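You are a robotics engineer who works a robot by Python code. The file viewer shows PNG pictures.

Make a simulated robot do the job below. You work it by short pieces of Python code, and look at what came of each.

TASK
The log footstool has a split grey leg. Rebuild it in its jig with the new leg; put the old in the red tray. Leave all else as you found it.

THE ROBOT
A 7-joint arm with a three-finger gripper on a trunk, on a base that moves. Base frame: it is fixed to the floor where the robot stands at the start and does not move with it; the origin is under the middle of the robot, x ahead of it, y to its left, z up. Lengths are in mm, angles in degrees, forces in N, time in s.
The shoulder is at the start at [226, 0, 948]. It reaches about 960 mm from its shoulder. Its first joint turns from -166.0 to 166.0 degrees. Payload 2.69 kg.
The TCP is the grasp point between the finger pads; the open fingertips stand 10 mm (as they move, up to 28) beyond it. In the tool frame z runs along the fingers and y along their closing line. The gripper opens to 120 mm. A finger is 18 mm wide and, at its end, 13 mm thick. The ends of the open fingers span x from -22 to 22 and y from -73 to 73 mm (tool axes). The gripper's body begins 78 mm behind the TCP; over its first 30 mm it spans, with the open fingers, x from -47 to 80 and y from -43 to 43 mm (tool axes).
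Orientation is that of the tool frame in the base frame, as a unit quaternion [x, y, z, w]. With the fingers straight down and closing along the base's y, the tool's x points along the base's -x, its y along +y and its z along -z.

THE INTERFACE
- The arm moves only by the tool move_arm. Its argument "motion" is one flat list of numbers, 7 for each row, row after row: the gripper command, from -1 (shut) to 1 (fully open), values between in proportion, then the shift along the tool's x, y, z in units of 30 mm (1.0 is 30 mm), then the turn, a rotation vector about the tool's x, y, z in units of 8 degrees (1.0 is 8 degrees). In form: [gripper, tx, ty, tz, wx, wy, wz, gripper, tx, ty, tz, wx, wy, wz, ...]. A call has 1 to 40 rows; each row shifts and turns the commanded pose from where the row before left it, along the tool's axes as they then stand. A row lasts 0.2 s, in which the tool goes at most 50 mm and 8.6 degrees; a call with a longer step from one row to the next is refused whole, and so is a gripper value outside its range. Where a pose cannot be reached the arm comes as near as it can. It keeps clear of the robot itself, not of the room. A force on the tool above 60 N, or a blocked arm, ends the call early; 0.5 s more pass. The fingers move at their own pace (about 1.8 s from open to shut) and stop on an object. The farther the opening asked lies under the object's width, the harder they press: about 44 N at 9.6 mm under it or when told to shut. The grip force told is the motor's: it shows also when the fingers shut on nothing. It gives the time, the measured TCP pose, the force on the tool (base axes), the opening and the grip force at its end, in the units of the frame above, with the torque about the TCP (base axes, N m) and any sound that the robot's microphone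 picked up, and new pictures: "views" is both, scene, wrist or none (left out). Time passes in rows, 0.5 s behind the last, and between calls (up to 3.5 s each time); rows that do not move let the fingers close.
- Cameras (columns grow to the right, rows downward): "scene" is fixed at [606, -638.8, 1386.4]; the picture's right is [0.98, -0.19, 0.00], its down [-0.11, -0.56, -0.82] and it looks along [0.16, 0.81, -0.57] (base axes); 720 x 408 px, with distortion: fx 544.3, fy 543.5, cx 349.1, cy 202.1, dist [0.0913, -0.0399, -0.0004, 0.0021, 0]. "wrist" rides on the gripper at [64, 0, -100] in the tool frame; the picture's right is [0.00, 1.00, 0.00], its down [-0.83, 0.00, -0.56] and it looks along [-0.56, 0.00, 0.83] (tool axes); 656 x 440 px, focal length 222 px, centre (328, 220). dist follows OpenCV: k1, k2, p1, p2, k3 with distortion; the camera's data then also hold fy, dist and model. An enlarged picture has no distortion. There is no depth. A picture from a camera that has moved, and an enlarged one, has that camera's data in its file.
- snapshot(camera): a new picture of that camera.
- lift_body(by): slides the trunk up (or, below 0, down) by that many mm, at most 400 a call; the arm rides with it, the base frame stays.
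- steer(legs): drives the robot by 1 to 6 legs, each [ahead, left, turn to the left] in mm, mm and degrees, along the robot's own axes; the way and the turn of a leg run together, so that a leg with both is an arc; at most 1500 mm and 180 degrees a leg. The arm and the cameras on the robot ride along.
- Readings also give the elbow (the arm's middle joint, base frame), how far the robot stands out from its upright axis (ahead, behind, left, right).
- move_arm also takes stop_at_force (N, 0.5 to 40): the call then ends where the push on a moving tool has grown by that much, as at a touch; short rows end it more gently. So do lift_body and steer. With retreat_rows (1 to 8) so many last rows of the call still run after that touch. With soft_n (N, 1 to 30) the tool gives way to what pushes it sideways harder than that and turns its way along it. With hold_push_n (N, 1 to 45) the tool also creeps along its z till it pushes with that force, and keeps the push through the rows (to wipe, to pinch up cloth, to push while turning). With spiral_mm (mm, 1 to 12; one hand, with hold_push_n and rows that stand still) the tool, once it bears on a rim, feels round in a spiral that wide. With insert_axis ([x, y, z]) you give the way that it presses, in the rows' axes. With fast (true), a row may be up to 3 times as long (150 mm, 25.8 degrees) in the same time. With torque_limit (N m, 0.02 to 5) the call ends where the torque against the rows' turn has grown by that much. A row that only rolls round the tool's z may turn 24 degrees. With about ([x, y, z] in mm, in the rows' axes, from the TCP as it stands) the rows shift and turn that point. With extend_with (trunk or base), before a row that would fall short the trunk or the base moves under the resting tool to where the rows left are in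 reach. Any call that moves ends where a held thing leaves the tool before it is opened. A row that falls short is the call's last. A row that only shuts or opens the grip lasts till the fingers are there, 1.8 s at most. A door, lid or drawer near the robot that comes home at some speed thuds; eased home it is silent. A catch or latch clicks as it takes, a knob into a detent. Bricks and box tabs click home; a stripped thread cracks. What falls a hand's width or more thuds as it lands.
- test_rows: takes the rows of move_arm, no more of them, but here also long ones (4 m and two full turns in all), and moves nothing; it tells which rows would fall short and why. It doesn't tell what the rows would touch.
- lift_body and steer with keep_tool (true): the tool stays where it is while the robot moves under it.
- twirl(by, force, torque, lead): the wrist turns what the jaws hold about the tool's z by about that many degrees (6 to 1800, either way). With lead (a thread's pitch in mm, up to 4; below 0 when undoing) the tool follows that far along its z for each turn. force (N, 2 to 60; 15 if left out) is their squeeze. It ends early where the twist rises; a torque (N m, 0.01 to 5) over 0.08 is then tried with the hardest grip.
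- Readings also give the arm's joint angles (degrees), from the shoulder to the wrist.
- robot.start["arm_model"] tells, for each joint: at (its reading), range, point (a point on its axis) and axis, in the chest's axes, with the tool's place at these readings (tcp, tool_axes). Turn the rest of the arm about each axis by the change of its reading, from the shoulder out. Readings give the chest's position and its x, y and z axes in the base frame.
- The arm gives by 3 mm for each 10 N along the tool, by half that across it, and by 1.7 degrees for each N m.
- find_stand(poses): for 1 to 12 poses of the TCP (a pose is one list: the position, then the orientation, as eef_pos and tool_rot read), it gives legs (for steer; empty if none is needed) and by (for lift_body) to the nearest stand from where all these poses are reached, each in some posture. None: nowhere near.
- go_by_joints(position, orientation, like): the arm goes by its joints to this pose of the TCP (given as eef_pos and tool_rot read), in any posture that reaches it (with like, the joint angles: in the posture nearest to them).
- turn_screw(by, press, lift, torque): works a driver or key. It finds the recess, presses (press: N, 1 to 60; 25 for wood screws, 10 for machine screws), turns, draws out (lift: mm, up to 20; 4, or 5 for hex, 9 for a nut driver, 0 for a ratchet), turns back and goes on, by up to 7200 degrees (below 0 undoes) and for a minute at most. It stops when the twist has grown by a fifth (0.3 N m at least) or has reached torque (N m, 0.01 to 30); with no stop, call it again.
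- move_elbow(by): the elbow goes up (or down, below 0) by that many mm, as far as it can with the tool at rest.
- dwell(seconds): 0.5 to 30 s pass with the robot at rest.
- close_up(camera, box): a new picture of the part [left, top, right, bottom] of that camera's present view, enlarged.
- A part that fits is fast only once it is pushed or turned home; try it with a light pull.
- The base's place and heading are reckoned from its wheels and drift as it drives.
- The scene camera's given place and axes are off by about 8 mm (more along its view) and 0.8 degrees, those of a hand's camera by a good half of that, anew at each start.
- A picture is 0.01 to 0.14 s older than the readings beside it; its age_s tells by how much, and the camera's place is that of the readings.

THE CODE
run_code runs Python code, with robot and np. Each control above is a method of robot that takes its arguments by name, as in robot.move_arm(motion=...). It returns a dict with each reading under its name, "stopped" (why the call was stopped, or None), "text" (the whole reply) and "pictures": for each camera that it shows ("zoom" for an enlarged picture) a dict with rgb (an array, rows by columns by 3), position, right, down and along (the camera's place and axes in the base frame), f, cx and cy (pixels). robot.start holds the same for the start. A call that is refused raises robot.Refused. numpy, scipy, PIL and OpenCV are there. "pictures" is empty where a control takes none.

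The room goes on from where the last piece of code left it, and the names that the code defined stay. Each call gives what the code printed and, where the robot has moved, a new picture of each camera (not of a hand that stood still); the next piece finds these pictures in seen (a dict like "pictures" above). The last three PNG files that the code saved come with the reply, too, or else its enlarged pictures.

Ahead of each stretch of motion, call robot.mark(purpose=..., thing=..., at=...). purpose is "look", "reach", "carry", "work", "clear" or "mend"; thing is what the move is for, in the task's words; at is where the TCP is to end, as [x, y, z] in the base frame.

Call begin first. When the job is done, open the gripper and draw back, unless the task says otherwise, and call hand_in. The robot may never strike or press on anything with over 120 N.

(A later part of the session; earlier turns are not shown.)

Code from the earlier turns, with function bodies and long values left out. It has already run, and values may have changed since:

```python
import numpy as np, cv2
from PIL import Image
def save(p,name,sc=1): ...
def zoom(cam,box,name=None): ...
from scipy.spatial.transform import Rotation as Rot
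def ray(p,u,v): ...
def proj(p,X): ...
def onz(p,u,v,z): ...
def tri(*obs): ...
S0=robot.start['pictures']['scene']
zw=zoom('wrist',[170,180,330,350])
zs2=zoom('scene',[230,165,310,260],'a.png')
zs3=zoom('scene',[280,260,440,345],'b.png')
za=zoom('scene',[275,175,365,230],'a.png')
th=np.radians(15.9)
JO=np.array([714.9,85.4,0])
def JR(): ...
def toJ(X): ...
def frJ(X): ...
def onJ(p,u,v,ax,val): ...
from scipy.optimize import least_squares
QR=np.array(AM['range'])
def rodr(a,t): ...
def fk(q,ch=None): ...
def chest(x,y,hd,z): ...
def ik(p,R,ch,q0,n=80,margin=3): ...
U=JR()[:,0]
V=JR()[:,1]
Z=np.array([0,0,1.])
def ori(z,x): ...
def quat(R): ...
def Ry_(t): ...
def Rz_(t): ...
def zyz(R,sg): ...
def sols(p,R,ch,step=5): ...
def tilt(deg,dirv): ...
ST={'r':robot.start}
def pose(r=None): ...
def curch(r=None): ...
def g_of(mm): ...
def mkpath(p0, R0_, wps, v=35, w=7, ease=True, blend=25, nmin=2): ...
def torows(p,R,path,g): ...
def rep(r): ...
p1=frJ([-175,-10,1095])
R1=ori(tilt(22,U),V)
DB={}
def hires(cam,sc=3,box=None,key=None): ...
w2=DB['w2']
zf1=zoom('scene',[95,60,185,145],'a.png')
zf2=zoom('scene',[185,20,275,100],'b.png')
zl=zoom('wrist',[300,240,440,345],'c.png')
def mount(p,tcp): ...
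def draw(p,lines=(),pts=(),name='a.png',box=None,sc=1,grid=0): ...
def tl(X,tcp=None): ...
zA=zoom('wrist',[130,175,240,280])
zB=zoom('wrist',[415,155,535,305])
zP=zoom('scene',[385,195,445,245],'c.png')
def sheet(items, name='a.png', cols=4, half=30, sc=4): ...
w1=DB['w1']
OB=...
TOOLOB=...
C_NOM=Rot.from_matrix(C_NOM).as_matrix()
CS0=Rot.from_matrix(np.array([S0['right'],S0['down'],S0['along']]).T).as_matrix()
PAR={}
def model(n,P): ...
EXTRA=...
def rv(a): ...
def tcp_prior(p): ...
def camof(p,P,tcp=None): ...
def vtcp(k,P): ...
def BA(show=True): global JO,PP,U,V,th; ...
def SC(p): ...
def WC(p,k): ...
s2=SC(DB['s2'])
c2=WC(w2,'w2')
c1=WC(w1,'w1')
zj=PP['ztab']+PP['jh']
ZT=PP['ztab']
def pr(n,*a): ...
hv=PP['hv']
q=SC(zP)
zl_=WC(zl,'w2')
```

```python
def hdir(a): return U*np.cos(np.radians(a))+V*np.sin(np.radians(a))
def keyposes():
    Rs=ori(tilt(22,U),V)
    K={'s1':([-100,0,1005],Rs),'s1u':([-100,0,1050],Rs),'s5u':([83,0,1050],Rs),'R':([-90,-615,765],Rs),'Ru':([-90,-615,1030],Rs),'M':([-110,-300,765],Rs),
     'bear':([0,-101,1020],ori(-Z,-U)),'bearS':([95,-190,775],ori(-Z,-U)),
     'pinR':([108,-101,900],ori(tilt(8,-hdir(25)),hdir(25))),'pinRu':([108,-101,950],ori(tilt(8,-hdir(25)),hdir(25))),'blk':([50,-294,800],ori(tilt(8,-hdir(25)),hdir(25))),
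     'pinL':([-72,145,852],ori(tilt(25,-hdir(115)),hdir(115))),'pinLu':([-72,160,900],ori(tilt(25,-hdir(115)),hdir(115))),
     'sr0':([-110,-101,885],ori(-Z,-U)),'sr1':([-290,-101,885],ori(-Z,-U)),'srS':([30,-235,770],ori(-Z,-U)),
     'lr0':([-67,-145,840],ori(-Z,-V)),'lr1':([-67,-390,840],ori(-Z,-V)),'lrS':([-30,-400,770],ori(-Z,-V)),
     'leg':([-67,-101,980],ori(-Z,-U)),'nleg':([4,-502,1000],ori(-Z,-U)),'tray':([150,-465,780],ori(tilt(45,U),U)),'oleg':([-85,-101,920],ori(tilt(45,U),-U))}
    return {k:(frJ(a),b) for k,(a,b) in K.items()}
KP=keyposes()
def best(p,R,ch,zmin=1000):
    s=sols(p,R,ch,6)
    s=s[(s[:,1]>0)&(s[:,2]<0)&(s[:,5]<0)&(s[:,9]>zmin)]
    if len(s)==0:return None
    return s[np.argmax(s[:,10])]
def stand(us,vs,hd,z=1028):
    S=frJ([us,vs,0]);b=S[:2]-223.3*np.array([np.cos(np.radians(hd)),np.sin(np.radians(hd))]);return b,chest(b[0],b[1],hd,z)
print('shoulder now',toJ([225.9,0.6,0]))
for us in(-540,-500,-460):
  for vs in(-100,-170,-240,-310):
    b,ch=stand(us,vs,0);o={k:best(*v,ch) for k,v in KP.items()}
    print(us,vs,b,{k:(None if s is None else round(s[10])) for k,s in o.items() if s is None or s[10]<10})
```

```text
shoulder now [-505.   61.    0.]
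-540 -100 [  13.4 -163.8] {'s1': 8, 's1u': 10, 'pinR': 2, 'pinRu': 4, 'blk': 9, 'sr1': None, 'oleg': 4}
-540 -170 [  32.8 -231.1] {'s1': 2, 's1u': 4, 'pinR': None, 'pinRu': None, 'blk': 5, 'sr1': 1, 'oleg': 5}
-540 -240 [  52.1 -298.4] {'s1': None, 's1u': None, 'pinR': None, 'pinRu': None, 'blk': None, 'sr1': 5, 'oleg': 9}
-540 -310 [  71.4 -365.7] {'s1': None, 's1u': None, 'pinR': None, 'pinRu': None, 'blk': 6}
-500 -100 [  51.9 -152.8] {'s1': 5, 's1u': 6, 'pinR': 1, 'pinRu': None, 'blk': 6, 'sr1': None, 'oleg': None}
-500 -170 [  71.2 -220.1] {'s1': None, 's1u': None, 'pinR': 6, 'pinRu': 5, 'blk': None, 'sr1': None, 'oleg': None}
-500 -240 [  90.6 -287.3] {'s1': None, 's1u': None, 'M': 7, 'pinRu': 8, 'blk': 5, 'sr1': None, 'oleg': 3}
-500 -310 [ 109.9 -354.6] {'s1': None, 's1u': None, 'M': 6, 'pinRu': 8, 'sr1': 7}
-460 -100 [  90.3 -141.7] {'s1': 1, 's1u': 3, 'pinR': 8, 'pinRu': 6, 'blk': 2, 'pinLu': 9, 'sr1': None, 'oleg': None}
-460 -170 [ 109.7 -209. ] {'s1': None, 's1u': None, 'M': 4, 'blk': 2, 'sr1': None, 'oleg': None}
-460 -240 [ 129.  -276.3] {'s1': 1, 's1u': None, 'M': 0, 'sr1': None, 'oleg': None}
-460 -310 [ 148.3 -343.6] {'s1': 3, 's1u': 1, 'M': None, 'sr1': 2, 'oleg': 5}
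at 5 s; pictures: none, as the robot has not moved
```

```python
def best(p,R,ch,zmin=1000,free7=True):
    out=[]
    for RR in([R,R@Rz_(np.pi)] if free7 else [R]):
        s=sols(p,RR,ch,4)
        s=s[(s[:,1]>0)&(s[:,2]<0)&(s[:,5]<0)&(s[:,9]>zmin)]
        if RR is not R and len(s): s[:,6]=np.where(s[:,6]>0,s[:,6]-180,s[:,6]+180)
        out.append(s)
    s=np.vstack(out)
    if len(s)==0:return None
    s[:,10]=np.minimum(s[:,:6]-QR[:6,0],QR[:6,1]-s[:,:6]).min(1)
    return s[np.argmax(s[:,10])]
for us in(-600,-570,-540,-510):
  for vs in(-100,-170,-240,-310):
    b,ch=stand(us,vs,0);o={k:best(*v,ch) for k,v in KP.items()}
    print(us,vs,b,{k:(None if s is None else round(s[10])) for k,s in o.items() if s is None or s[10]<10})
b,ch=stand(-540,-260,0)
for k,v in KP.items():
    s=best(*v,ch);print(k,None if s is None else (s[:7],toJ(s[7:10]),s[10]))
```

```text
-600 -100 [ -44.2 -180.4] {'pinR': None, 'pinRu': None, 'sr1': 9, 'nleg': None}
-600 -170 [ -24.9 -247.7] {'pinR': None, 'pinRu': None}
-600 -240 [  -5.6 -315. ] {'pinR': None, 'pinRu': None}
-600 -310 [  13.8 -382.2] {'pinR': None, 'pinRu': None, 'pinL': None, 'pinLu': None}
-570 -100 [ -15.4 -172.1] {'pinRu': None, 'sr1': 4, 'nleg': None, 'oleg': 9}
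-570 -170 [   3.9 -239.4] {'pinRu': None, 'sr1': 5}
-570 -240 [  23.3 -306.7] {'pinR': None, 'pinRu': None, 'sr1': 9}
-570 -310 [  42.6 -373.9] {'pinR': None, 'pinRu': None, 'pinLu': None}
-540 -100 [  13.4 -163.8] {'sr1': None, 'oleg': 4}
-540 -170 [  32.8 -231.1] {'sr1': 1, 'oleg': 5}
-540 -240 [  52.1 -298.4] {'sr1': 5, 'oleg': 9}
-540 -310 [  71.4 -365.7] {'pinRu': None}
-510 -100 [  42.3 -155.5] {'sr1': None, 'oleg': None}
-510 -170 [  61.6 -222.8] {'sr1': None, 'oleg': 0}
-510 -240 [  80.9 -290.1] {'M': 8, 'sr1': 1, 'oleg': 5}
-510 -310 [ 100.3 -357.4] {'M': 7, 'sr1': 8}
s1 (array([  6. , 109.4, -73.8, 108.2,  91.5, -98. , 177.6]), array([-215.6, -354.5, 1157. ]), np.float64(14.56617435113209))
s1u (array([   4.5,  110.6,  -68.9,  103.9,   93.2, -103.1,  175.1]), array([-217. , -345.9, 1166.3]), np.float64(11.855281121846133))
s5u (array([ -7.2, 106.7, -75.2,  66.3,  80.7, -98.4, 146.6]), array([-196.7, -278.9, 1140.2]), np.float64(16.594676949318853))
R (array([ 79.3,  87.9, -94.8, 101.8,  84.2, -63.9,  97.4]), array([-538.7, -621.3, 1011.8]), np.float64(36.12032915205464))
Ru (array([ 74.7, 100.9, -67.8,  91.6, 100.4, -89.6,  94.9]), array([-512.2, -611.3, 1109.4]), np.float64(23.06158205760309))
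M (array([  53.3,  108.3, -106.7,  133.9,   69.2,  -56.8,  162.6]), array([-386.7, -571. , 1131.2]), np.float64(13.149568937116015))
bear (array([   9.2,  111.6,  -81.4,   77.1,  109.6, -102.6,   55.7]), array([-224.1, -370.3, 1165.3]), np.float64(12.403527040531756))
bearS (array([ 10.8,  94. , -99. ,  67.1,  97.2, -83.3,  39.5]), array([-203.4, -391. , 1047.7]), np.float64(29.99099922670412))
pinR (array([ -14.2,  106.6, -115.1,   35.5,  120.5,  -97.8, -175.1]), array([-189.9, -239.6, 1116.7]), np.float64(17.212812188399013))
pinRu (array([ -19.1,  110.8, -126. ,   27.2,  130.7, -101.7,  179.8]), array([-198.2, -213.1, 1136.7]), np.float64(13.166239538734615))
blk (array([  21.5,   99.2, -101.8,   73.2,  103.5,  -89.5, -171.3]), array([-236.4, -450.1, 1078.4]), np.float64(24.806804540755408))
pinL (array([ -37. ,  106.5, -112.3,   61.7,  100.2,  -99.1,  142.2]), array([-225.6, -105. , 1117.3]), np.float64(15.878568156543253))
pinLu (array([ -40.7,  110. , -113.6,   55.5,  103.5, -102.2,  138.3]), array([-241.7,  -87.4, 1137.9]), np.float64(12.774872748556476))
sr0 (array([ 20.2, 101.2, -83.8, 110.6, 102.6, -91.8,  75.2]), array([-234.9, -439.9, 1101.4]), np.float64(22.8478497274167))
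sr1 (array([ 27.2, 114.8, -79.5, 140.4, 113.9, -77.4,  96.8]), array([-280.3, -456.8, 1185. ]), np.float64(6.623394328839765))
srS (array([ 24.7,  92.2, -95.7,  86.9,  92.6, -84.5,  46. ]), array([-244.5, -468.3, 1038.6]), np.float64(30.545745845424065))
lr0 (array([ 23.7,  97.5, -88.7, 106.1,  97.6, -89.2, -23.6]), array([-243.1, -461. , 1075.7]), np.float64(25.792239277232923))
lr1 (array([ 52.3,  98. , -89.1, 105.3,  97.9, -88.8, -53.1]), array([-375.8, -578.3, 1078.3]), np.float64(26.04762355937052))
lrS (array([ 47.6,  92.7, -95.6,  97.1,  92. , -84.1, -56.8]), array([-348.9, -566.8, 1041.3]), np.float64(30.912251377027218))
leg (array([ 16.5, 108.1, -78.3,  96.3, 109.5, -99.1,  67.1]), array([-235. , -413.9, 1146.8]), np.float64(15.872900504152497))
nleg (array([  45.2,  110.8,  -85.9,   69.9,  108.4, -100.6,   11.2]), array([-347.6, -537.3, 1158.1]), np.float64(13.211897815331028))
tray (array([  49.1,   87.2,  -99. ,   87.7,   62.6,  -41. , -144. ]), array([-357.2, -571.3, 1004.9]), np.float64(36.79366499250568))
oleg (array([ 25.4, 113. , -88.1, 136.1,  62.1, -81.2, 102.6]), array([-268.6, -452.6, 1169.9]), np.float64(10.91445863887671))
at 5 s; pictures: none, as the robot has not moved
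```

```python
KP['sr1']=(frJ([-268,-101,885]),ori(-Z,-U));KP['pinR']=(frJ([107,-101,900]),ori(tilt(5,-hdir(25)),hdir(25)));KP['pinRu']=(frJ([107,-101,945]),KP['pinR'][1])
KP['oleg']=(frJ([-80,-101,900]),ori(tilt(40,U),-U))
def segd(a,b,c,d):
    t=np.linspace(0,1,30)[:,None];A=a+t*(b-a);B=c+t*(d-c);return np.linalg.norm(A[:,None]-B[None],axis=2).min()
SCP=np.array([PP['s0'],PP['s1'],PP['s2']])
TG={'s1':[-92,-100,993],'sr0':[-89,-100,865],'sr1':[-89,-100,865],'lr0':[-67,-122,820],'lr1':[-67,-122,820],'leg':[-67,-100,770],'bear':[-67,-100,950],'pinR':[100,-100,875]}
for us,vs in[(-505,61),(-540,-40),(-540,-100),(-555,-100),(-540,-140)]:
    b,ch=stand(us,vs,0);print(us,vs,b);L=[]
    for k,v in KP.items():
        s=best(*v,ch)
        if s is None:L.append(k+':None');continue
        o=''
        if k in TG:
            pts=fk(s[:7],ch)[2];o=' occ%d'%min(segd(SCP,frJ(TG[k]),pts[i],pts[j]) for i,j in[(1,3),(3,5)])
        L.append('%s:m%d j7=%d%s'%(k,s[10],s[6],o))
    print('   ',' | '.join(L))
```

```text
-505 61 [2.6 0.6]
    s1:m18 j7=144 occ204 | s1u:m18 j7=143 | s5u:m18 j7=128 | R:None | Ru:None | M:m35 j7=95 | bear:m12 j7=25 occ161 | bearS:m30 j7=8 | pinR:m18 j7=170 occ174 | pinRu:m14 j7=169 | blk:m25 j7=150 | pinL:m15 j7=146 | pinLu:m12 j7=145 | sr0:m21 j7=35 occ155 | sr1:m5 j7=30 occ224 | srS:m30 j7=8 | lr0:m25 j7=-62 occ132 | lr1:m25 j7=-101 occ10 | lrS:m30 j7=-105 | leg:m15 j7=31 occ219 | nleg:None | tray:None | oleg:m8 j7=52
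-540 -40 [  -3.1 -106.2]
    s1:m19 j7=157 occ144 | s1u:m15 j7=155 | s5u:m18 j7=135 | R:m38 j7=54 | Ru:m20 j7=50 | M:m29 j7=115 | bear:m12 j7=35 occ129 | bearS:m30 j7=17 | pinR:m18 j7=175 occ162 | pinRu:m14 j7=174 | blk:m25 j7=161 | pinL:m14 j7=146 | pinLu:m11 j7=145 | sr0:m22 j7=49 occ118 | sr1:m3 j7=50 occ224 | srS:m31 j7=20 | lr0:m25 j7=-49 occ105 | lr1:m25 j7=-85 occ20 | lrS:m30 j7=-89 | leg:m14 j7=44 occ163 | nleg:None | tray:m36 j7=157 | oleg:m8 j7=72
-540 -100 [  13.4 -163.8]
    s1:m17 j7=165 occ101 | s1u:m15 j7=162 | s5u:m17 j7=139 | R:m37 j7=68 | Ru:m22 j7=67 | M:m22 j7=128 | bear:m11 j7=42 occ97 | bearS:m30 j7=24 | pinR:m18 j7=-178 occ147 | pinRu:m15 j7=179 | blk:m24 j7=170 | pinL:m16 j7=147 | pinLu:m12 j7=145 | sr0:m21 j7=57 occ94 | sr1:m2 j7=63 occ211 | srS:m29 j7=27 | lr0:m24 j7=-41 occ84 | lr1:m24 j7=-76 occ26 | lrS:m29 j7=-79 | leg:m15 j7=50 occ130 | nleg:m13 j7=-19 | tray:m37 j7=177 | oleg:m7 j7=83
-555 -100 [  -1. -168.]
    s1:m17 j7=163 occ110 | s1u:m15 j7=161 | s5u:m17 j7=137 | R:m37 j7=67 | Ru:m21 j7=66 | M:m25 j7=127 | bear:m11 j7=39 occ113 | bearS:m30 j7=22 | pinR:m18 j7=177 occ158 | pinRu:m15 j7=175 | blk:m24 j7=167 | pinL:m15 j7=145 | pinLu:m12 j7=143 | sr0:m22 j7=55 occ98 | sr1:m5 j7=64 occ205 | srS:m30 j7=26 | lr0:m25 j7=-43 occ88 | lr1:m25 j7=-77 occ25 | lrS:m30 j7=-81 | leg:m15 j7=49 occ138 | nleg:m12 j7=-24 | tray:m37 j7=174 | oleg:m9 j7=80
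-540 -140 [  24.5 -202.3]
    s1:m16 j7=169 occ79 | s1u:m13 j7=167 | s5u:m17 j7=142 | R:m36 j7=75 | Ru:m23 j7=75 | M:m19 j7=137 | bear:m11 j7=45 occ85 | bearS:m30 j7=29 | pinR:m18 j7=-175 occ135 | pinRu:m14 j7=-177 | blk:m24 j7=175 | pinL:m15 j7=147 | pinLu:m11 j7=145 | sr0:m22 j7=62 occ72 | sr1:m3 j7=71 occ178 | srS:m30 j7=32 | lr0:m26 j7=-36 occ65 | lr1:m26 j7=-70 occ37 | lrS:m30 j7=-73 | leg:m15 j7=55 occ102 | nleg:m13 j7=-9 | tray:m36 j7=-171 | oleg:m7 j7=88
at 5 s; pictures: none, as the robot has not moved
```

```python
robot.mark(purpose='reach',thing='stand for the footstool, new leg and tray',at=[552,-140,1094])
r=robot.steer(legs=[[3,-168,0]]);ST['r']=r;rep(r);print(r['robot x, y, heading'])
h=hires('wrist',3,[200,0,656,360],'w3');save(h,'a.png')
```

```text
t 7.0 stop None tcp [ 553.  -136.5 1093.7] J [-228.5 -161.1 1093.7] F [-0.3, 0.0, 0.6] T [-0.01, -0.04, -0.01] open 120.0 gf 0.1
   q [69.0, 106.3, -41.8, 129.5, 116.9, -100.2, 145.9] elbow [371.3, -473.0, 1153.8] chest [128.7, -166.2, 1028.5]
[8.5, -163.8, 0.1]
at 7 s; pictures: scene, wrist, a.png
```

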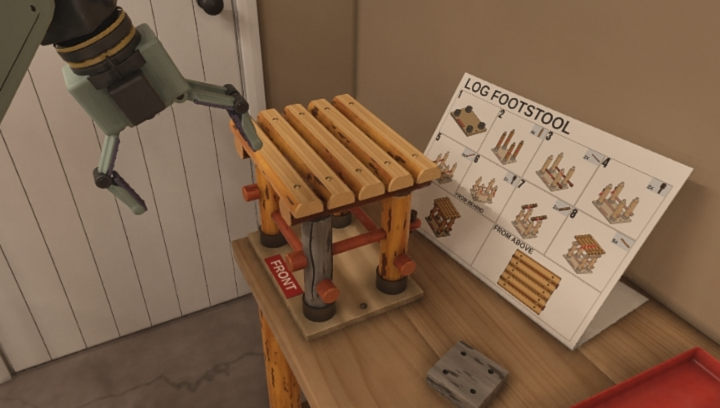

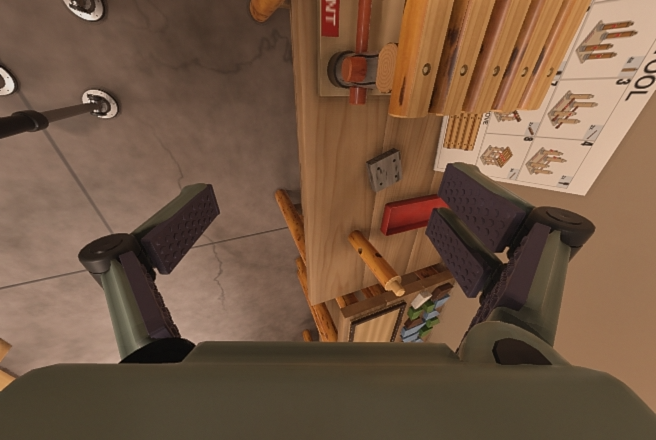

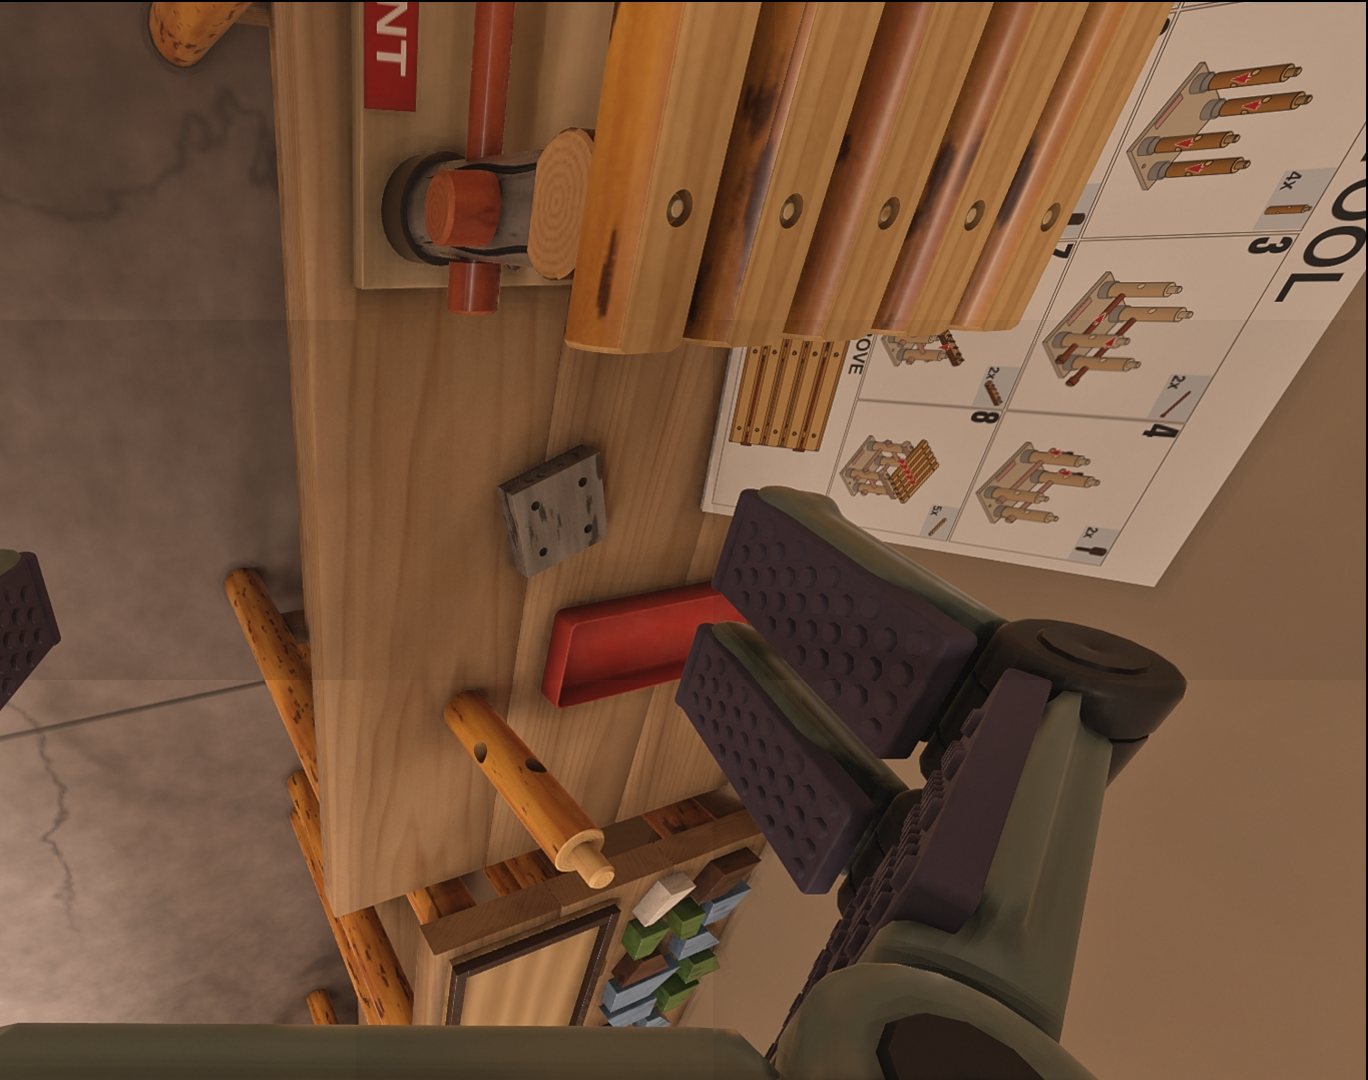

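```python
w3=DB['w3']
OB['w3']=dict(h1=(680,209),h2=(791,211),h3=(889,214),h4=(974,215),h5=(1051,217),jFR=(361,288),f3=(416,112),f4=(364,107),bC=(535,506),bA=(583,483),bD=(543,552),bB=(588,529),shTR=(1155,586),shBR=(704,511),tFR=(337,917),nlt=(600,879))
OB['s2'].update(bA=(786,876),bB=(866,928),bC=(733,930),bD=(814,986),shTR=(1447,329),shBR=(1104,860))
OB['w2'].update(tFR=(905,1008),nlt=(1122,1018));OB['w0'].pop('tFL',0)
for n,x in dict(bA=(79,-280),bB=(94,-321),bC=(37,-294),bD=(52,-336)).items():
    PAR[n+'u']=(x[0],20);PAR[n+'v']=(x[1],20);EXTRA[n]=lambda P,n=n:[P[n+'u'],P[n+'v'],P['ztab']+P['bh']]
PAR['bh']=(25,10);PAR['tv2']=(-763,30);EXTRA['tFR']=lambda P:[P['tu'],P['tv2'],P['ztab']]
for n,x in dict(shTR=(354,-330,1020),shBR=(244,-330,738),nlt=(3,-500,957)).items():
    for i in range(3):PAR[n+'_%d'%i]=(x[i],100)
PAR.update(ex=(0,6),ey=(0,6),et=(0,.8))
OLD={'w0','w1','w2'}
def vtcp(k,P):
    t,R=DB[k]['prior'];t=t+[P[k+'p%d'%i] for i in range(3)];R=R@rv([P[k+'p%d'%i] for i in range(3,6)])
    if k in OLD:
        E=Rz_(np.radians(P['et']));c=np.array([700,0,0.]);t=E@(t-c)+c+[P['ex'],P['ey'],0];R=E@R
    return t,R
BA()
c3=WC(w3,'w3');c2=WC(w2,'w2')
print('shelf corner',tri((c3,420,927),(c2,983,1020)),toJ(tri((c3,420,927),(c2,983,1020))[0]))
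for n,(a,b,z) in dict(t1=(558,708,30),t2=(556,612,30),t1b=(542,690,0),leg=(466,712,0)).items(): pr(n,c3,a,b,2,PP['ztab']+z)
```

```text
m0=59.32(0.46) m1=0.29(0.41) m2=-98.51(1.19) m3=0.14(0.12) m4=0.43(0.13) m5=-0.60(0.15) s0=615.37(2.66) s1=-644.48(2.28) s2=1388.98(1.86) s3=-0.08(0.10) s4=0.22(0.21) s5=-0.44(0.14) jx=728.69(1.46) jy=84.49(1.36) jt=16.15(0.23) ztab=737.79(1.94) jh=14.57(0.95) ju=104.94(0.54) jv=140.07(0.60) zt=993.65(1.24) pitch=46.29(0.22) hv=100.47(0.40) ty=60.64(0.40) tz=9.66(0.97) tw=8.84(0.26) scv=125.70(0.77) sch=1.60(0.73) fu0=-103.07(0.55) fu1=-73.98(0.52) fv=55.18(0.29) tu=-134.87(1.04) tv=150.17(1.29) sh1_0=322.32(1.65) sh1_1=95.94(0.75) sh1_2=976.65(1.55) sh2_0=276.28(1.51) sh2_1=90.39(0.75) sh2_2=902.01(1.69) shBL_0=173.28(9.72) shBL_1=96.04(6.37) shBL_2=752.98(8.21) bAu=79.56(0.83) bAv=-279.16(1.15) bBu=94.26(0.88) bBv=-320.91(1.27) bCu=37.79(0.74) bCv=-293.57(1.17) bDu=52.50(0.78) bDv=-335.54(1.30) bh=23.43(1.19) tv2=-760.40(4.42) shTR_0=390.45(2.06) shTR_1=-311.40(1.37) shTR_2=1003.91(1.59) shBR_0=241.55(1.66) shBR_1=-331.45(1.42) shBR_2=742.10(2.31) nlt_0=5.92(3.17) nlt_1=-508.85(5.98) nlt_2=951.10(3.27) ex=0.53(1.38) ey=3.02(1.41) et=0.12(0.19)
w2 {'jFL': (1.1, -1.7)} [np.float64(-0.36), np.float64(0.04), np.float64(0.02), np.float64(0.01), np.float64(0.02), np.float64(0.01)]
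w1 {'jFL': (-2.0, -1.0)} [np.float64(0.01), np.float64(0.16), np.float64(-0.34), np.float64(-0.07), np.float64(0.06), np.float64(-0.03)]
s2 {'jFRb': (-1.6, 2.1), 'jRRb': (-1.6, 0.2), 'f2': (2.1, -0.1), 'f4': (-3.2, 0.9)} [0, 0, 0, 0, 0, 0]
w0 {'jFL': (-2.9, 6.0)} [np.float64(0.36), np.float64(-0.16), np.float64(0.29), np.float64(0.05), np.float64(-0.04), np.float64(-0.03)]
w3 {'f3': (-1.8, -0.5)} [np.float64(-0.08), np.float64(-0.01), np.float64(0.02), np.float64(0.03), np.float64(-0.03), np.float64(0.01)]
tool {1: (0.1, -3.4), 3: (-1.5, 1.0), 5: (-0.3, 1.7), 6: (3.6, -0.9), 7: (-1.6, 0.5)} [0, 0, 0, 0, 0, 0]
shelf corner (array([ 890.1, -660.2,  785.5]), [0.3, 0.3]) [ -52.1 -760.2  785.5]
t1 [  94.2 -506.7  767.8]
t2 [  70.9 -393.   767.8]
t1b [  95.1 -505.4  737.8]
leg [   7.6 -509.2  737.8]
at 7 s; pictures: none, as the robot has not moved
```

```python
CMD=list(vtcp('w3',PP));GR=[1.0];LOG=[]
def reading(r):
    p,R=pose(r);return p,R
def upd(r,path=None,gain=.25):
    ST['r']=r;p,R=pose(r)
    if path is not None and not r['stopped']:
        a,b=path[-1];e=p-a;er=np.degrees(Rot.from_matrix(b.T@R).as_rotvec());LOG.append(np.r_[e,er])
        print('   read-cmd (J axes)',e@JR(),'rot',np.round(er,2).tolist())
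        if np.linalg.norm(e)>6:gain=1
        CMD[0]=a+gain*e;CMD[1]=b@rv(gain*er)
    else: CMD[0]=p;CMD[1]=R
def go(wps,g=None,v=35,w=6.5,blend=25,ease=True,tail=0,gain=.2,test=True,gdelay=0,**kw):
    path=mkpath(CMD[0],CMD[1],wps,v=v,w=w,blend=blend,ease=ease)+[(np.array(wps[-1][0],float),wps[-1][1])]*tail
    gs=[GR[0] if (g is None or i<gdelay) else g for i in range(len(path))]
    rows=torows(CMD[0],CMD[1],path,gs)
    if test:
        t=robot.test_rows(motion=rows)['text']
        if 'every row is in reach' not in t: print('NOT RUN:',t);return None
    r=robot.move_arm(motion=rows,**kw);GR[0]=gs[-1];rep(r);upd(r,path,gain);return r
def grip(g,n=1,**kw):
    r=robot.move_arm(motion=[g,0,0,0,0,0,0]*n,**kw);GR[0]=g;rep(r);ST['r']=r;return r
def shot(key,box=None,sc=3):
    h=hires('wrist',sc,box,key);h['cmd']=(CMD[0].copy(),CMD[1].copy());h['prior']=tcp_prior(h);return h
PHI=22
def RS(phi=PHI): return ori(tilt(phi,U),V)
def slatc(k): return frJ([(k-3)*PP['pitch'],0,PP['zt']-15])
pre=slatc(1)-55*RS()[:,2]
robot.mark(purpose='reach',thing='front slat',at=pre.tolist())
r=go([(pre,RS())],g=g_of(50))
h=shot('w4',[130,0,600,360]);save(h,'a.png');zq=zoom('scene',[215,100,335,200],'b.png')
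```

```text
t 9.1 stop None tcp [ 618.8   51.7 1029.5] J [-114.7   -0.9 1029.5] F [0.1, -0.2, 0.0] T [0.04, 0.0, -0.01] open 50.1 gf 0.0
   q [34.9, 112.3, -65.6, 119.7, 100.2, -92.6, 164.1] elbow [516.5, -328.3, 1178.8] chest [128.8, -166.7, 1028.5]
    ["joints allow a turn about the tool's z of: [10.0, -330.0]"]
   read-cmd (J axes) [-1.5 -0.9 -0.1] rot [0.02, -0.13, 0.31]
at 9 s; pictures: scene, wrist, a.png, b.png
```

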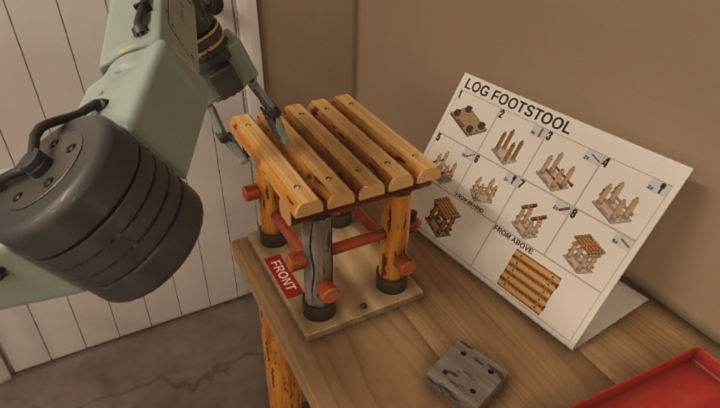

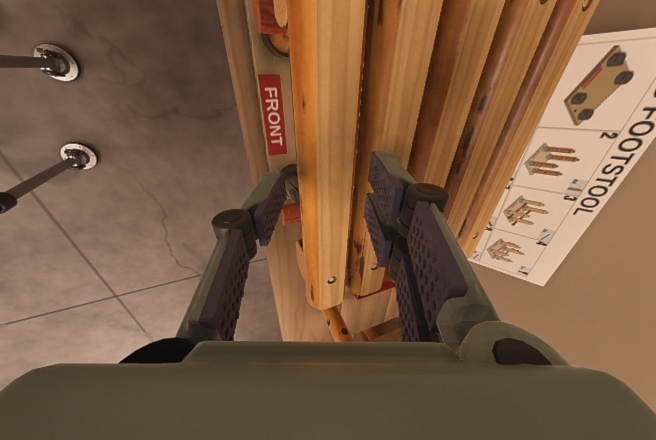

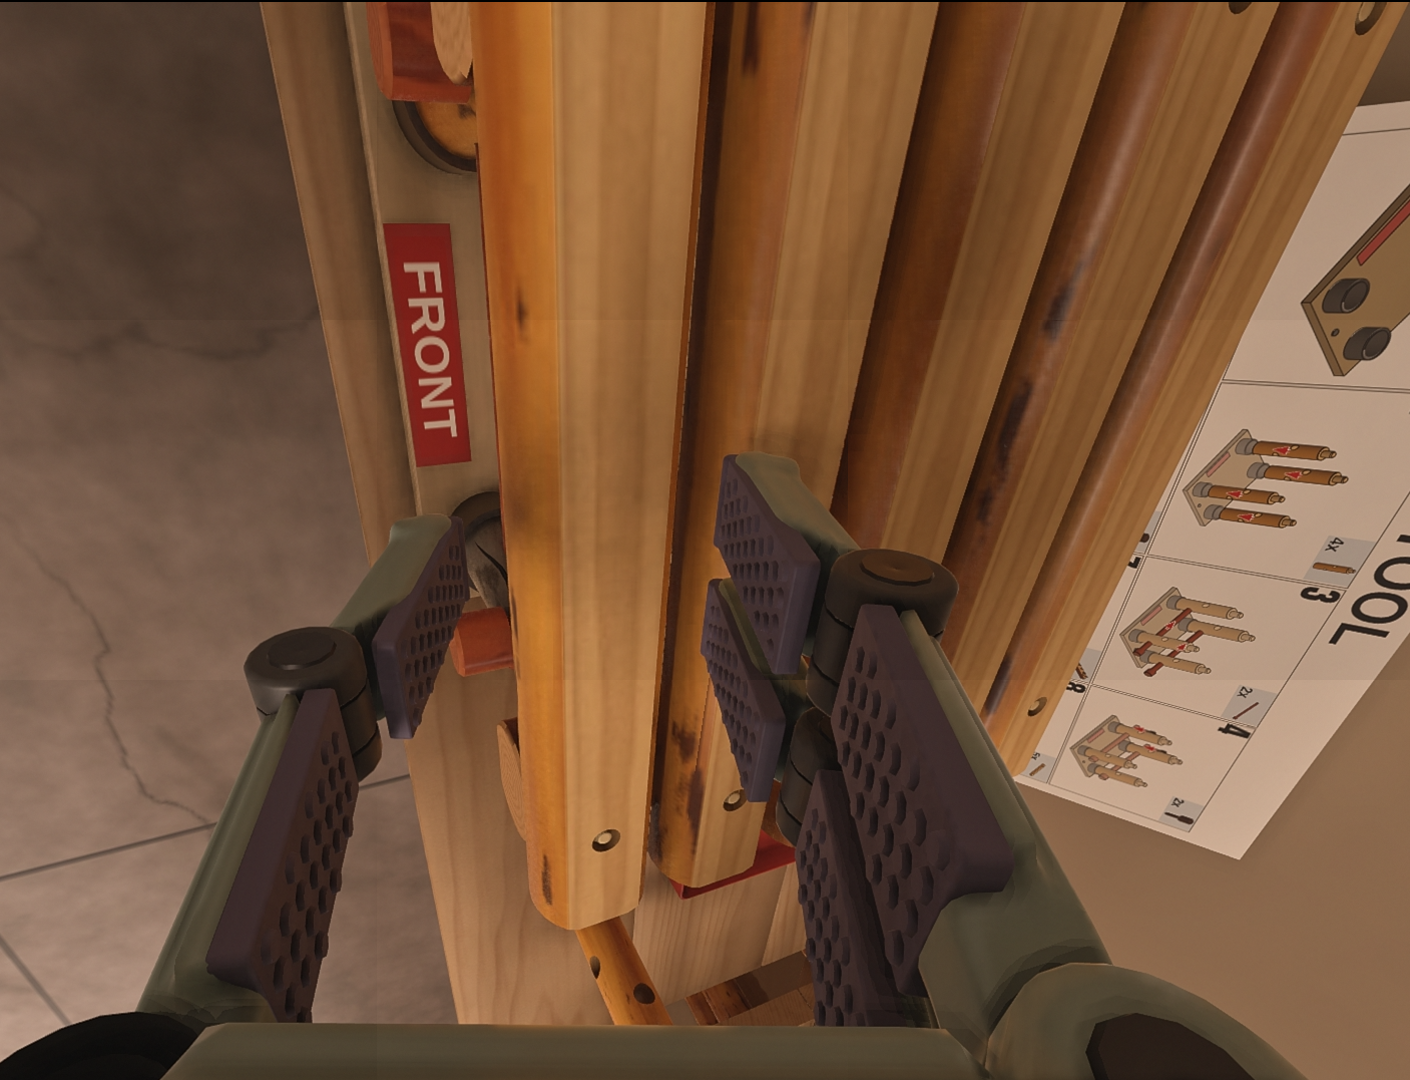

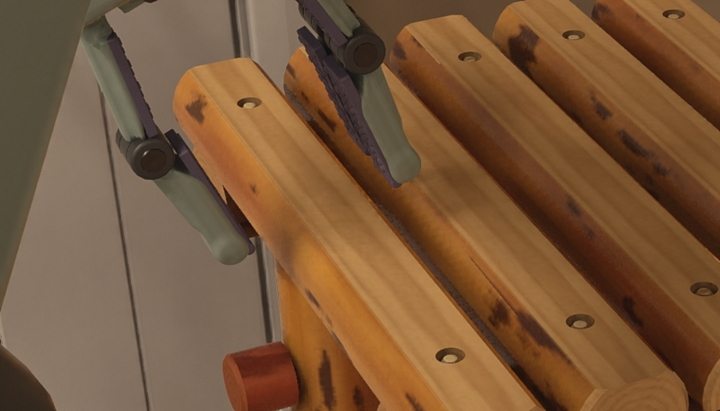

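```python
w4=DB['w4']
OB['w4']=dict(h1=(606,840),h2=(735,800),h5=(1037,707),l5=(1367,15),f1=(384,225),f2=(448,224),f3=(470,462),f4=(417,466),shTR=(1241,859))
zA4=zoom('wrist',[260,130,400,230]);save(zA4,'b.png',2)
zq2=zoom('scene',[230,115,310,175],'c.png')
sheet([(w4,*v,n) for n,v in OB['w4'].items()],cols=5,half=25)
```

```text
at 9 s; pictures: b.png, c.png, a.png
```

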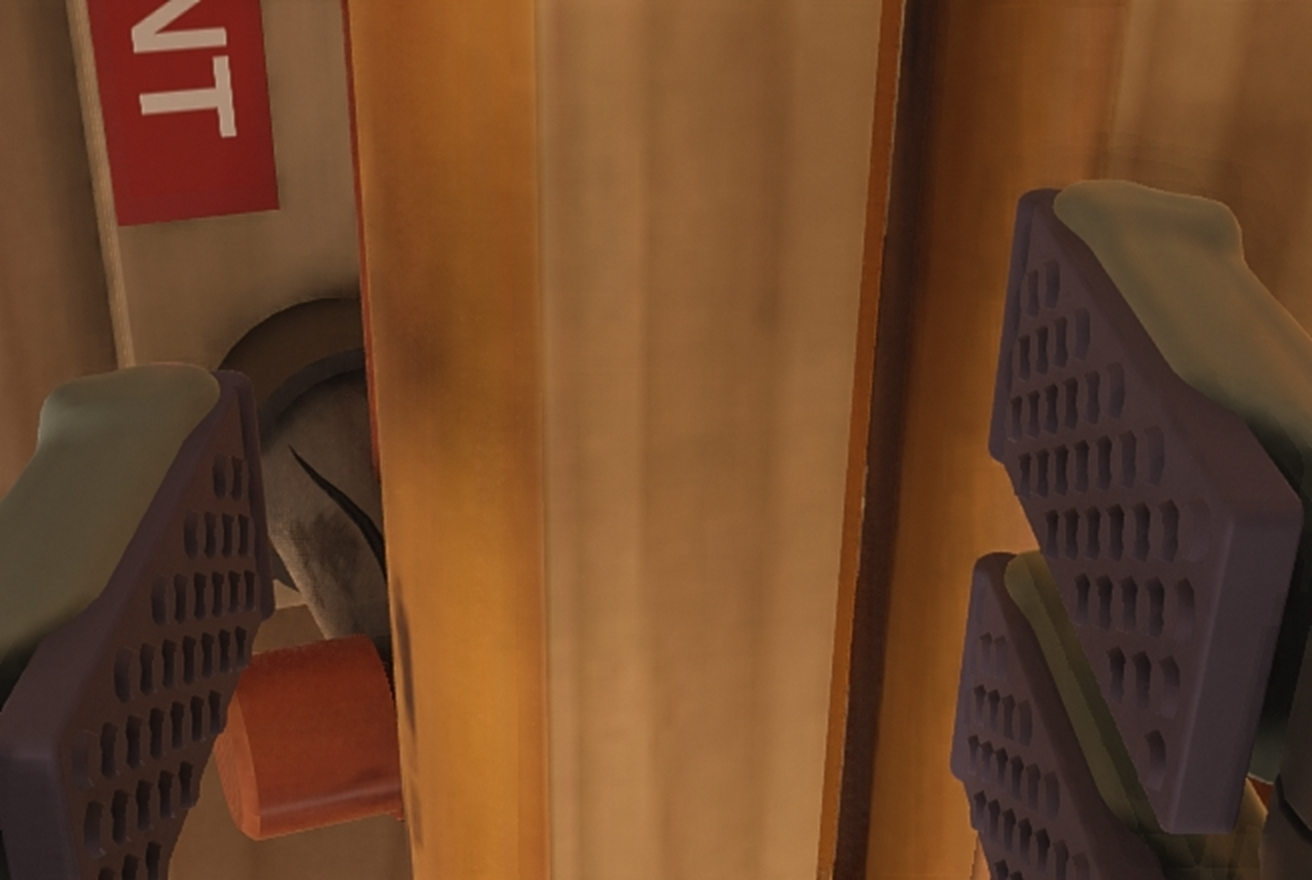

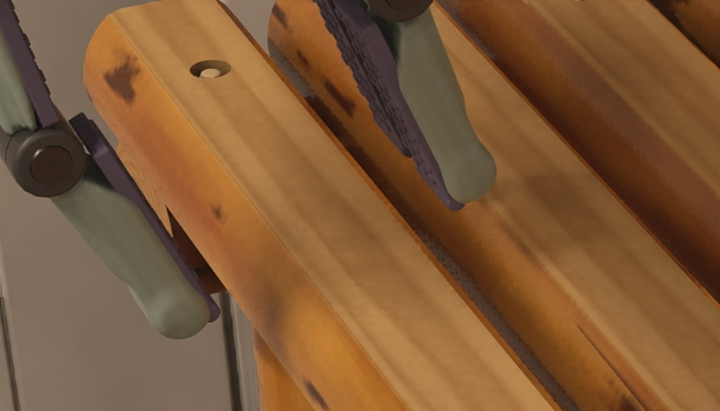

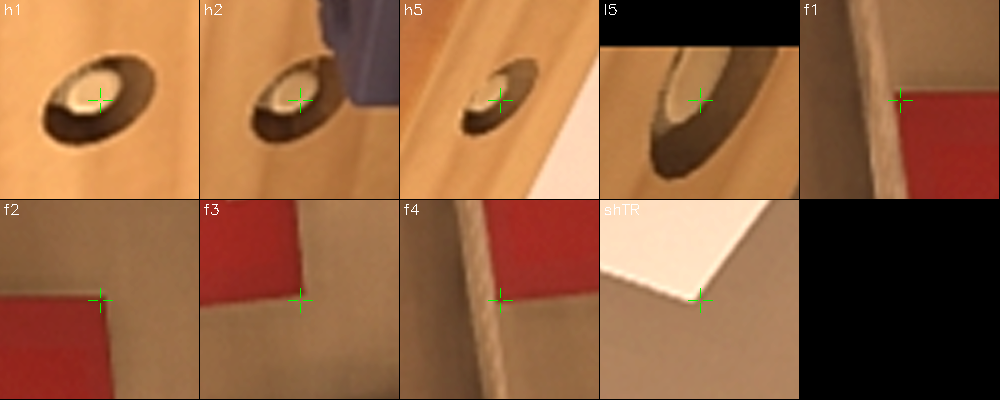

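```python
OB['w4'].pop('l5');OB['w4'].update(f1=(382.5,223),f2=(449,223),f3=(470.5,461.5),f4=(416.5,466.5),shTR=(1240,860),h5=(1037,706),h2=(735.5,799.5))
TOOL2=[(zA4,'w4',(250/2,374/2),(1,0,-1)),(zA4,'w4',(274/2,615/2),(-1,0,-1)),(zA4,'w4',(1020/2,192/2),(1,13,1)),(zA4,'w4',(989/2,457/2),(-1,13,1)),(zA4,'w4',(975/2,556/2),(1,-13,1)),(zA4,'w4',(951/2,776/2),(-1,-13,1)),(zq2,'w4',(219,318),(-1,0,-1)),(zq2,'w4',(456,211),(-1,-13,1))]
PAR.update(ty50=(25.3,.5),tz50=(27.5,1))
def BA(show=True,only=None):
    global PP,JO,th,U,V
    for k in OB:
        if DB[k]['cam']=='wrist':
            DB[k]['prior']=tcp_prior(DB[k])
            for i in range(6):PAR.setdefault(k+'p%d'%i,(0,.7 if i<3 else .12))
    N=list(PAR);x0=np.array([PAR[n][0] for n in N],float);sg=np.array([PAR[n][1] for n in N])
    def res(x,det=False):
        P=dict(zip(N,x));Rj=Rz_(np.radians(P['jt']));o=np.array([P['jx'],P['jy'],0]);out=[(x-x0)/sg];D={}
        for k in OB:
            c=camof(DB[k],P,vtcp(k,P) if DB[k]['cam']=='wrist' else None)
            X=np.array([model(n,P) for n in OB[k]])@Rj.T+o;e=proj(c,X)-np.array(list(OB[k].values()))
            s=np.array([2. if n[0] in 'jt' else 1. for n in OB[k]])[:,None];out.append((e/s).ravel());D[k]=dict(zip(OB[k],e))
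        for sfx,TT in(('',TOOLOB),('50',TOOL2)):
          for j,(p,k,uv,(a,b,s)) in enumerate(TT):
            t=vtcp(k,P);c=camof(p,P,t);e=proj(c,t[0]+t[1]@[a*P['tw']+b,s*P['ty'+sfx],P['tz'+sfx]])[0]-uv;out.append(e/3);D.setdefault('tool'+sfx,{})[j]=e
        return D if det else np.concatenate(out)
    xs=np.array([PP.get(n,PAR[n][0]) for n in N])
    s=least_squares(res,xs,x_scale=sg,loss='soft_l1',f_scale=2,max_nfev=25);PP=dict(zip(N,s.x));sd=np.sqrt(np.diag(np.linalg.inv(s.jac.T@s.jac)))
    JO=np.array([PP['jx'],PP['jy'],0]);th=np.radians(PP['jt']);U=JR()[:,0];V=JR()[:,1]
    if show:
        print(' '.join('%s=%.2f(%.2f)'%(n,PP[n],d) for n,d in zip(N,sd) if not(n[0]=='d' or n[:2]=='sh' or (n[0]=='w' and 'p' in n))))
        for k,d in res(s.x,True).items():print(k,{n:tuple(np.round(e,1).tolist()) for n,e in d.items() if np.abs(e).max()>1.8},[round(float(PP.get(k+'p%d'%i,0)),2) for i in range(6)])
BA()
t,R=vtcp('w4',PP);print('tcp J',toJ(t),'cmd',toJ(CMD[0]),'slat centre in tool',R.T@(slatc(1)-t),'V in tool',np.round(R.T@V,4).tolist())
q=SC(za)
e1=onJ(q,222,218,2,PP['zt']);e3=onJ(q,205,215,2,PP['zt']);print(e1,e3,onJ(q,333,187,2,PP['zt']),onJ(q,345,177,2,PP['zt']))
for a,b in [(172,321),(167,280),(180,245),(204,214),(346,177),(387,245),(415,252),(414,212),(187,323),(380,270)]:print((a,b),onJ(q,a,b,1,e3[1] if a not in(187,380) else e1[1])-[-2*PP['pitch'],0,PP['zt']])
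```

```text
m0=59.52(0.33) m1=0.28(0.29) m2=-98.73(0.85) m3=0.17(0.10) m4=0.45(0.10) m5=-0.62(0.11) s0=615.60(2.22) s1=-643.56(2.07) s2=1388.37(1.64) s3=-0.06(0.09) s4=0.17(0.16) s5=-0.45(0.10) jx=728.05(0.84) jy=84.62(0.80) jt=16.16(0.17) ztab=738.58(1.54) jh=14.55(0.95) ju=104.82(0.49) jv=139.92(0.54) zt=993.97(0.87) pitch=46.22(0.18) hv=100.43(0.33) ty=60.79(0.30) tz=9.69(0.73) tw=9.09(0.14) scv=125.56(0.75) sch=1.53(0.73) fu0=-103.21(0.45) fu1=-73.80(0.43) fv=55.20(0.23) tu=-134.77(1.00) tv=150.10(1.28) bAu=79.33(0.79) bAv=-278.82(0.98) bBu=94.01(0.83) bBv=-320.49(1.07) bCu=37.65(0.72) bCv=-293.22(0.99) bDu=52.35(0.75) bDv=-335.10(1.09) bh=23.50(1.16) tv2=-759.52(4.13) nlt_0=5.57(3.05) nlt_1=-507.79(5.54) nlt_2=951.82(2.95) ex=0.30(0.99) ey=2.75(1.03) et=0.08(0.16) ty50=25.49(0.19) tz50=27.39(0.74)
w2 {} [-0.49, 0.12, 0.1, 0.02, 0.0, -0.01]
w1 {'jFL': (-2.2, -0.9)} [0.07, 0.11, -0.32, -0.07, 0.05, -0.04]
s2 {'jFRb': (-1.7, 2.1), 'f2': (2.2, -0.2), 'f4': (-3.6, 1.1)} [0.0, 0.0, 0.0, 0.0, 0.0, 0.0]
w0 {'jFL': (-3.0, 6.1)} [0.41, -0.2, 0.37, 0.06, -0.06, -0.03]
w3 {} [-0.25, -0.03, -0.05, 0.04, -0.05, 0.03]
w4 {} [0.17, 0.02, -0.11, -0.02, 0.05, -0.02]
tool {3: (-2.1, 3.0), 5: (-0.7, 3.2), 6: (2.8, 0.6)} [0.0, 0.0, 0.0, 0.0, 0.0, 0.0]
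tool50 {5: (0.0, -3.4), 6: (3.6, -3.4), 7: (-2.4, 0.9)} [0.0, 0.0, 0.0, 0.0, 0.0, 0.0]
tcp J [-113.2   -0.7 1029.5] cmd [-112.9   -0.5 1029.6] slat centre in tool [ 0.7  0.3 54.7] V in tool [1.0, -0.0026, -0.0002]
[-103.2 -140.4  994. ] [-105.4 -138.3  994. ] [ -82.6 -140.4  994. ] [ -79.5 -138.5  994. ]
(172, 321) [ -20.1 -138.3  -19.9]
(167, 280) [ -20.5 -138.3  -11.1]
(180, 245) [ -17.8 -138.3   -4.7]
(204, 214) [ -13.2 -138.3    0.3]
(346, 177) [  13.2 -138.3   -0.2]
(387, 245) [  20.6 -138.3  -16.9]
(415, 252) [  26.  -138.3  -20.1]
(414, 212) [  25.9 -138.3  -11.5]
(187, 323) [ -18.1 -140.4  -19.6]
(380, 270) [  18.2 -140.4  -20.1]
at 9 s; pictures: none, as the robot has not moved
```

```python
def slatc(k): return frJ([(k-3)*PP['pitch'],0,PP['zt']-15.5])
CMD[0],CMD[1]=vtcp('w4',PP)
PHI=25;Rs=RS(25);tg=slatc(1)-29.6*Rs[:,2]
robot.mark(purpose='reach',thing='front slat',at=tg.tolist())
r=go([(tg-14*Rs[:,2],Rs),(tg,Rs)],g=g_of(46),v=8,blend=5,stop_at_force=5)
if not r['stopped']:
    r=grip(g_of(33),2)
zq2=zoom('scene',[230,115,310,175],'a.png');zA5=zoom('wrist',[260,130,400,230],'b.png')
```

```text
t 10.9 stop None tcp [ 628.4   53.1 1005.7] J [-104.5   -2.5 1005.7] F [0.7, -0.4, 0.5] T [0.03, 0.0, -0.02] open 45.8 gf 0.0
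   q [35.1, 110.6, -68.5, 122.6, 94.9, -89.7, 165.3] elbow [521.2, -330.3, 1166.1] chest [130.0, -167.2, 1027.1]
    ["joints allow a turn about the tool's z of: [0.0, -330.0]"]
   read-cmd (J axes) [ 0.5 -2.5  0.4] rot [0.16, 0.04, -0.07]
t 11.9 stop None tcp [ 628.3   53.2 1005.6] J [-104.5   -2.4 1005.6] F [0.0, 0.8, -0.4] T [0.01, 0.02, -0.03] open 40.3 gf 28.2
   q [35.1, 110.7, -68.5, 122.9, 94.5, -89.6, 165.6] elbow [521.5, -329.1, 1167.9] chest [130.0, -167.1, 1027.1]
    ['mean force: [-0.37, 0.32, -0.1]', "joints allow a turn about the tool's z of: [0.0, -330.0]"]
at 12 s; pictures: scene, wrist, a.png, b.png
```

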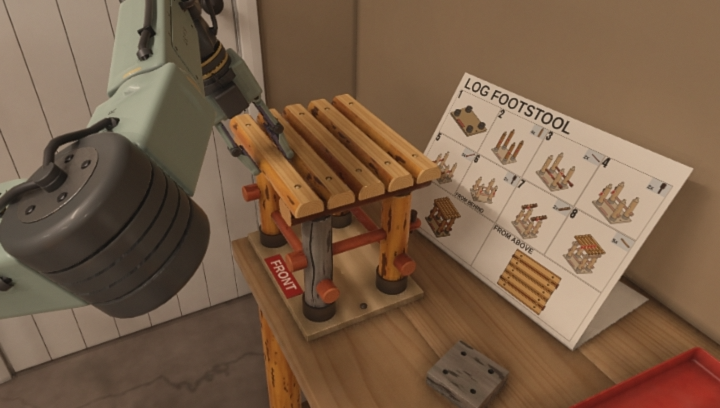

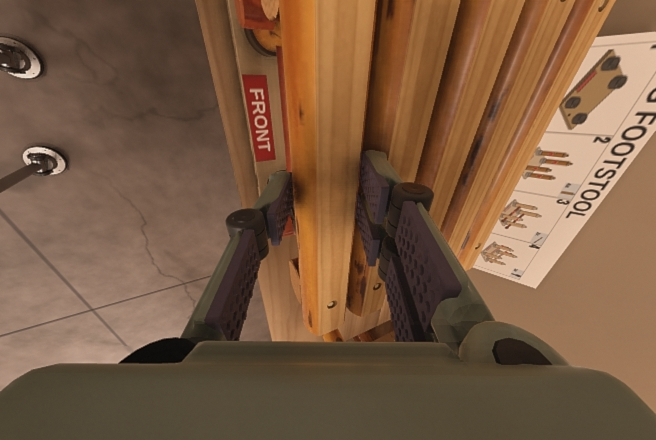

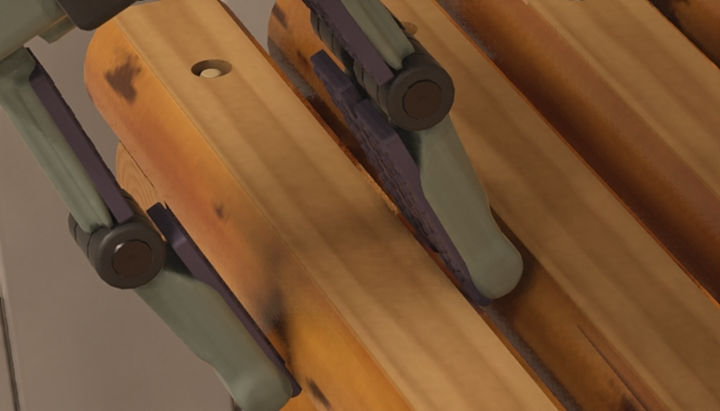

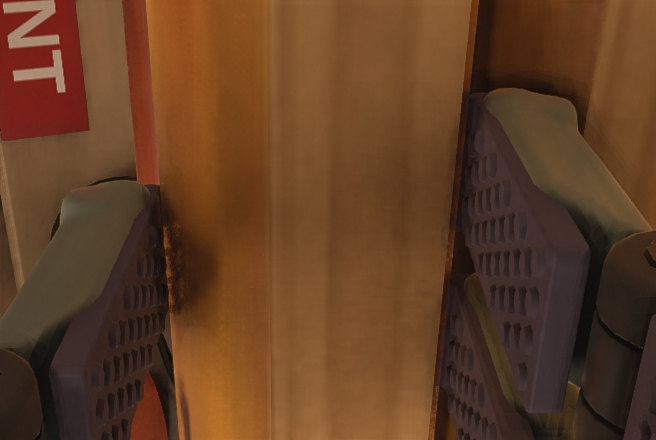

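```python
REF={}
def refshot(key,sbox=[225,85,445,260]):
    h=shot(key,[230,0,620,345]);s=hires('scene',3,sbox,key+'S');return h,s
refshot('s1grip');REF['s1']=(CMD[0].copy(),CMD[1].copy())
robot.mark(purpose='carry',thing='front slat',at=(CMD[0]+[0,0,32]).tolist())
r=go([(CMD[0]+[0,0,32],CMD[1])],v=8,stop_at_force=14,gain=0)
h,s=refshot('s1up');save(h,'a.png');save(s,'b.png',2)
```

```text
t 13.9 stop None tcp [ 627.4   53.6 1037.2] J [-105.3   -1.8 1037.2] F [0.7, 0.0, -0.1] T [0.0, 0.01, 0.0] open 40.0 gf 27.6
   q [35.2, 112.9, -65.2, 119.8, 98.0, -91.7, 163.4] elbow [513.4, -326.8, 1177.7] chest [130.6, -165.0, 1026.5]
    ["joints allow a turn about the tool's z of: [10.0, -330.0]"]
   read-cmd (J axes) [-0.4 -1.3 -0.2] rot [-0.08, -0.19, -0.36]
at 14 s; pictures: scene, wrist, a.png, b.png
```

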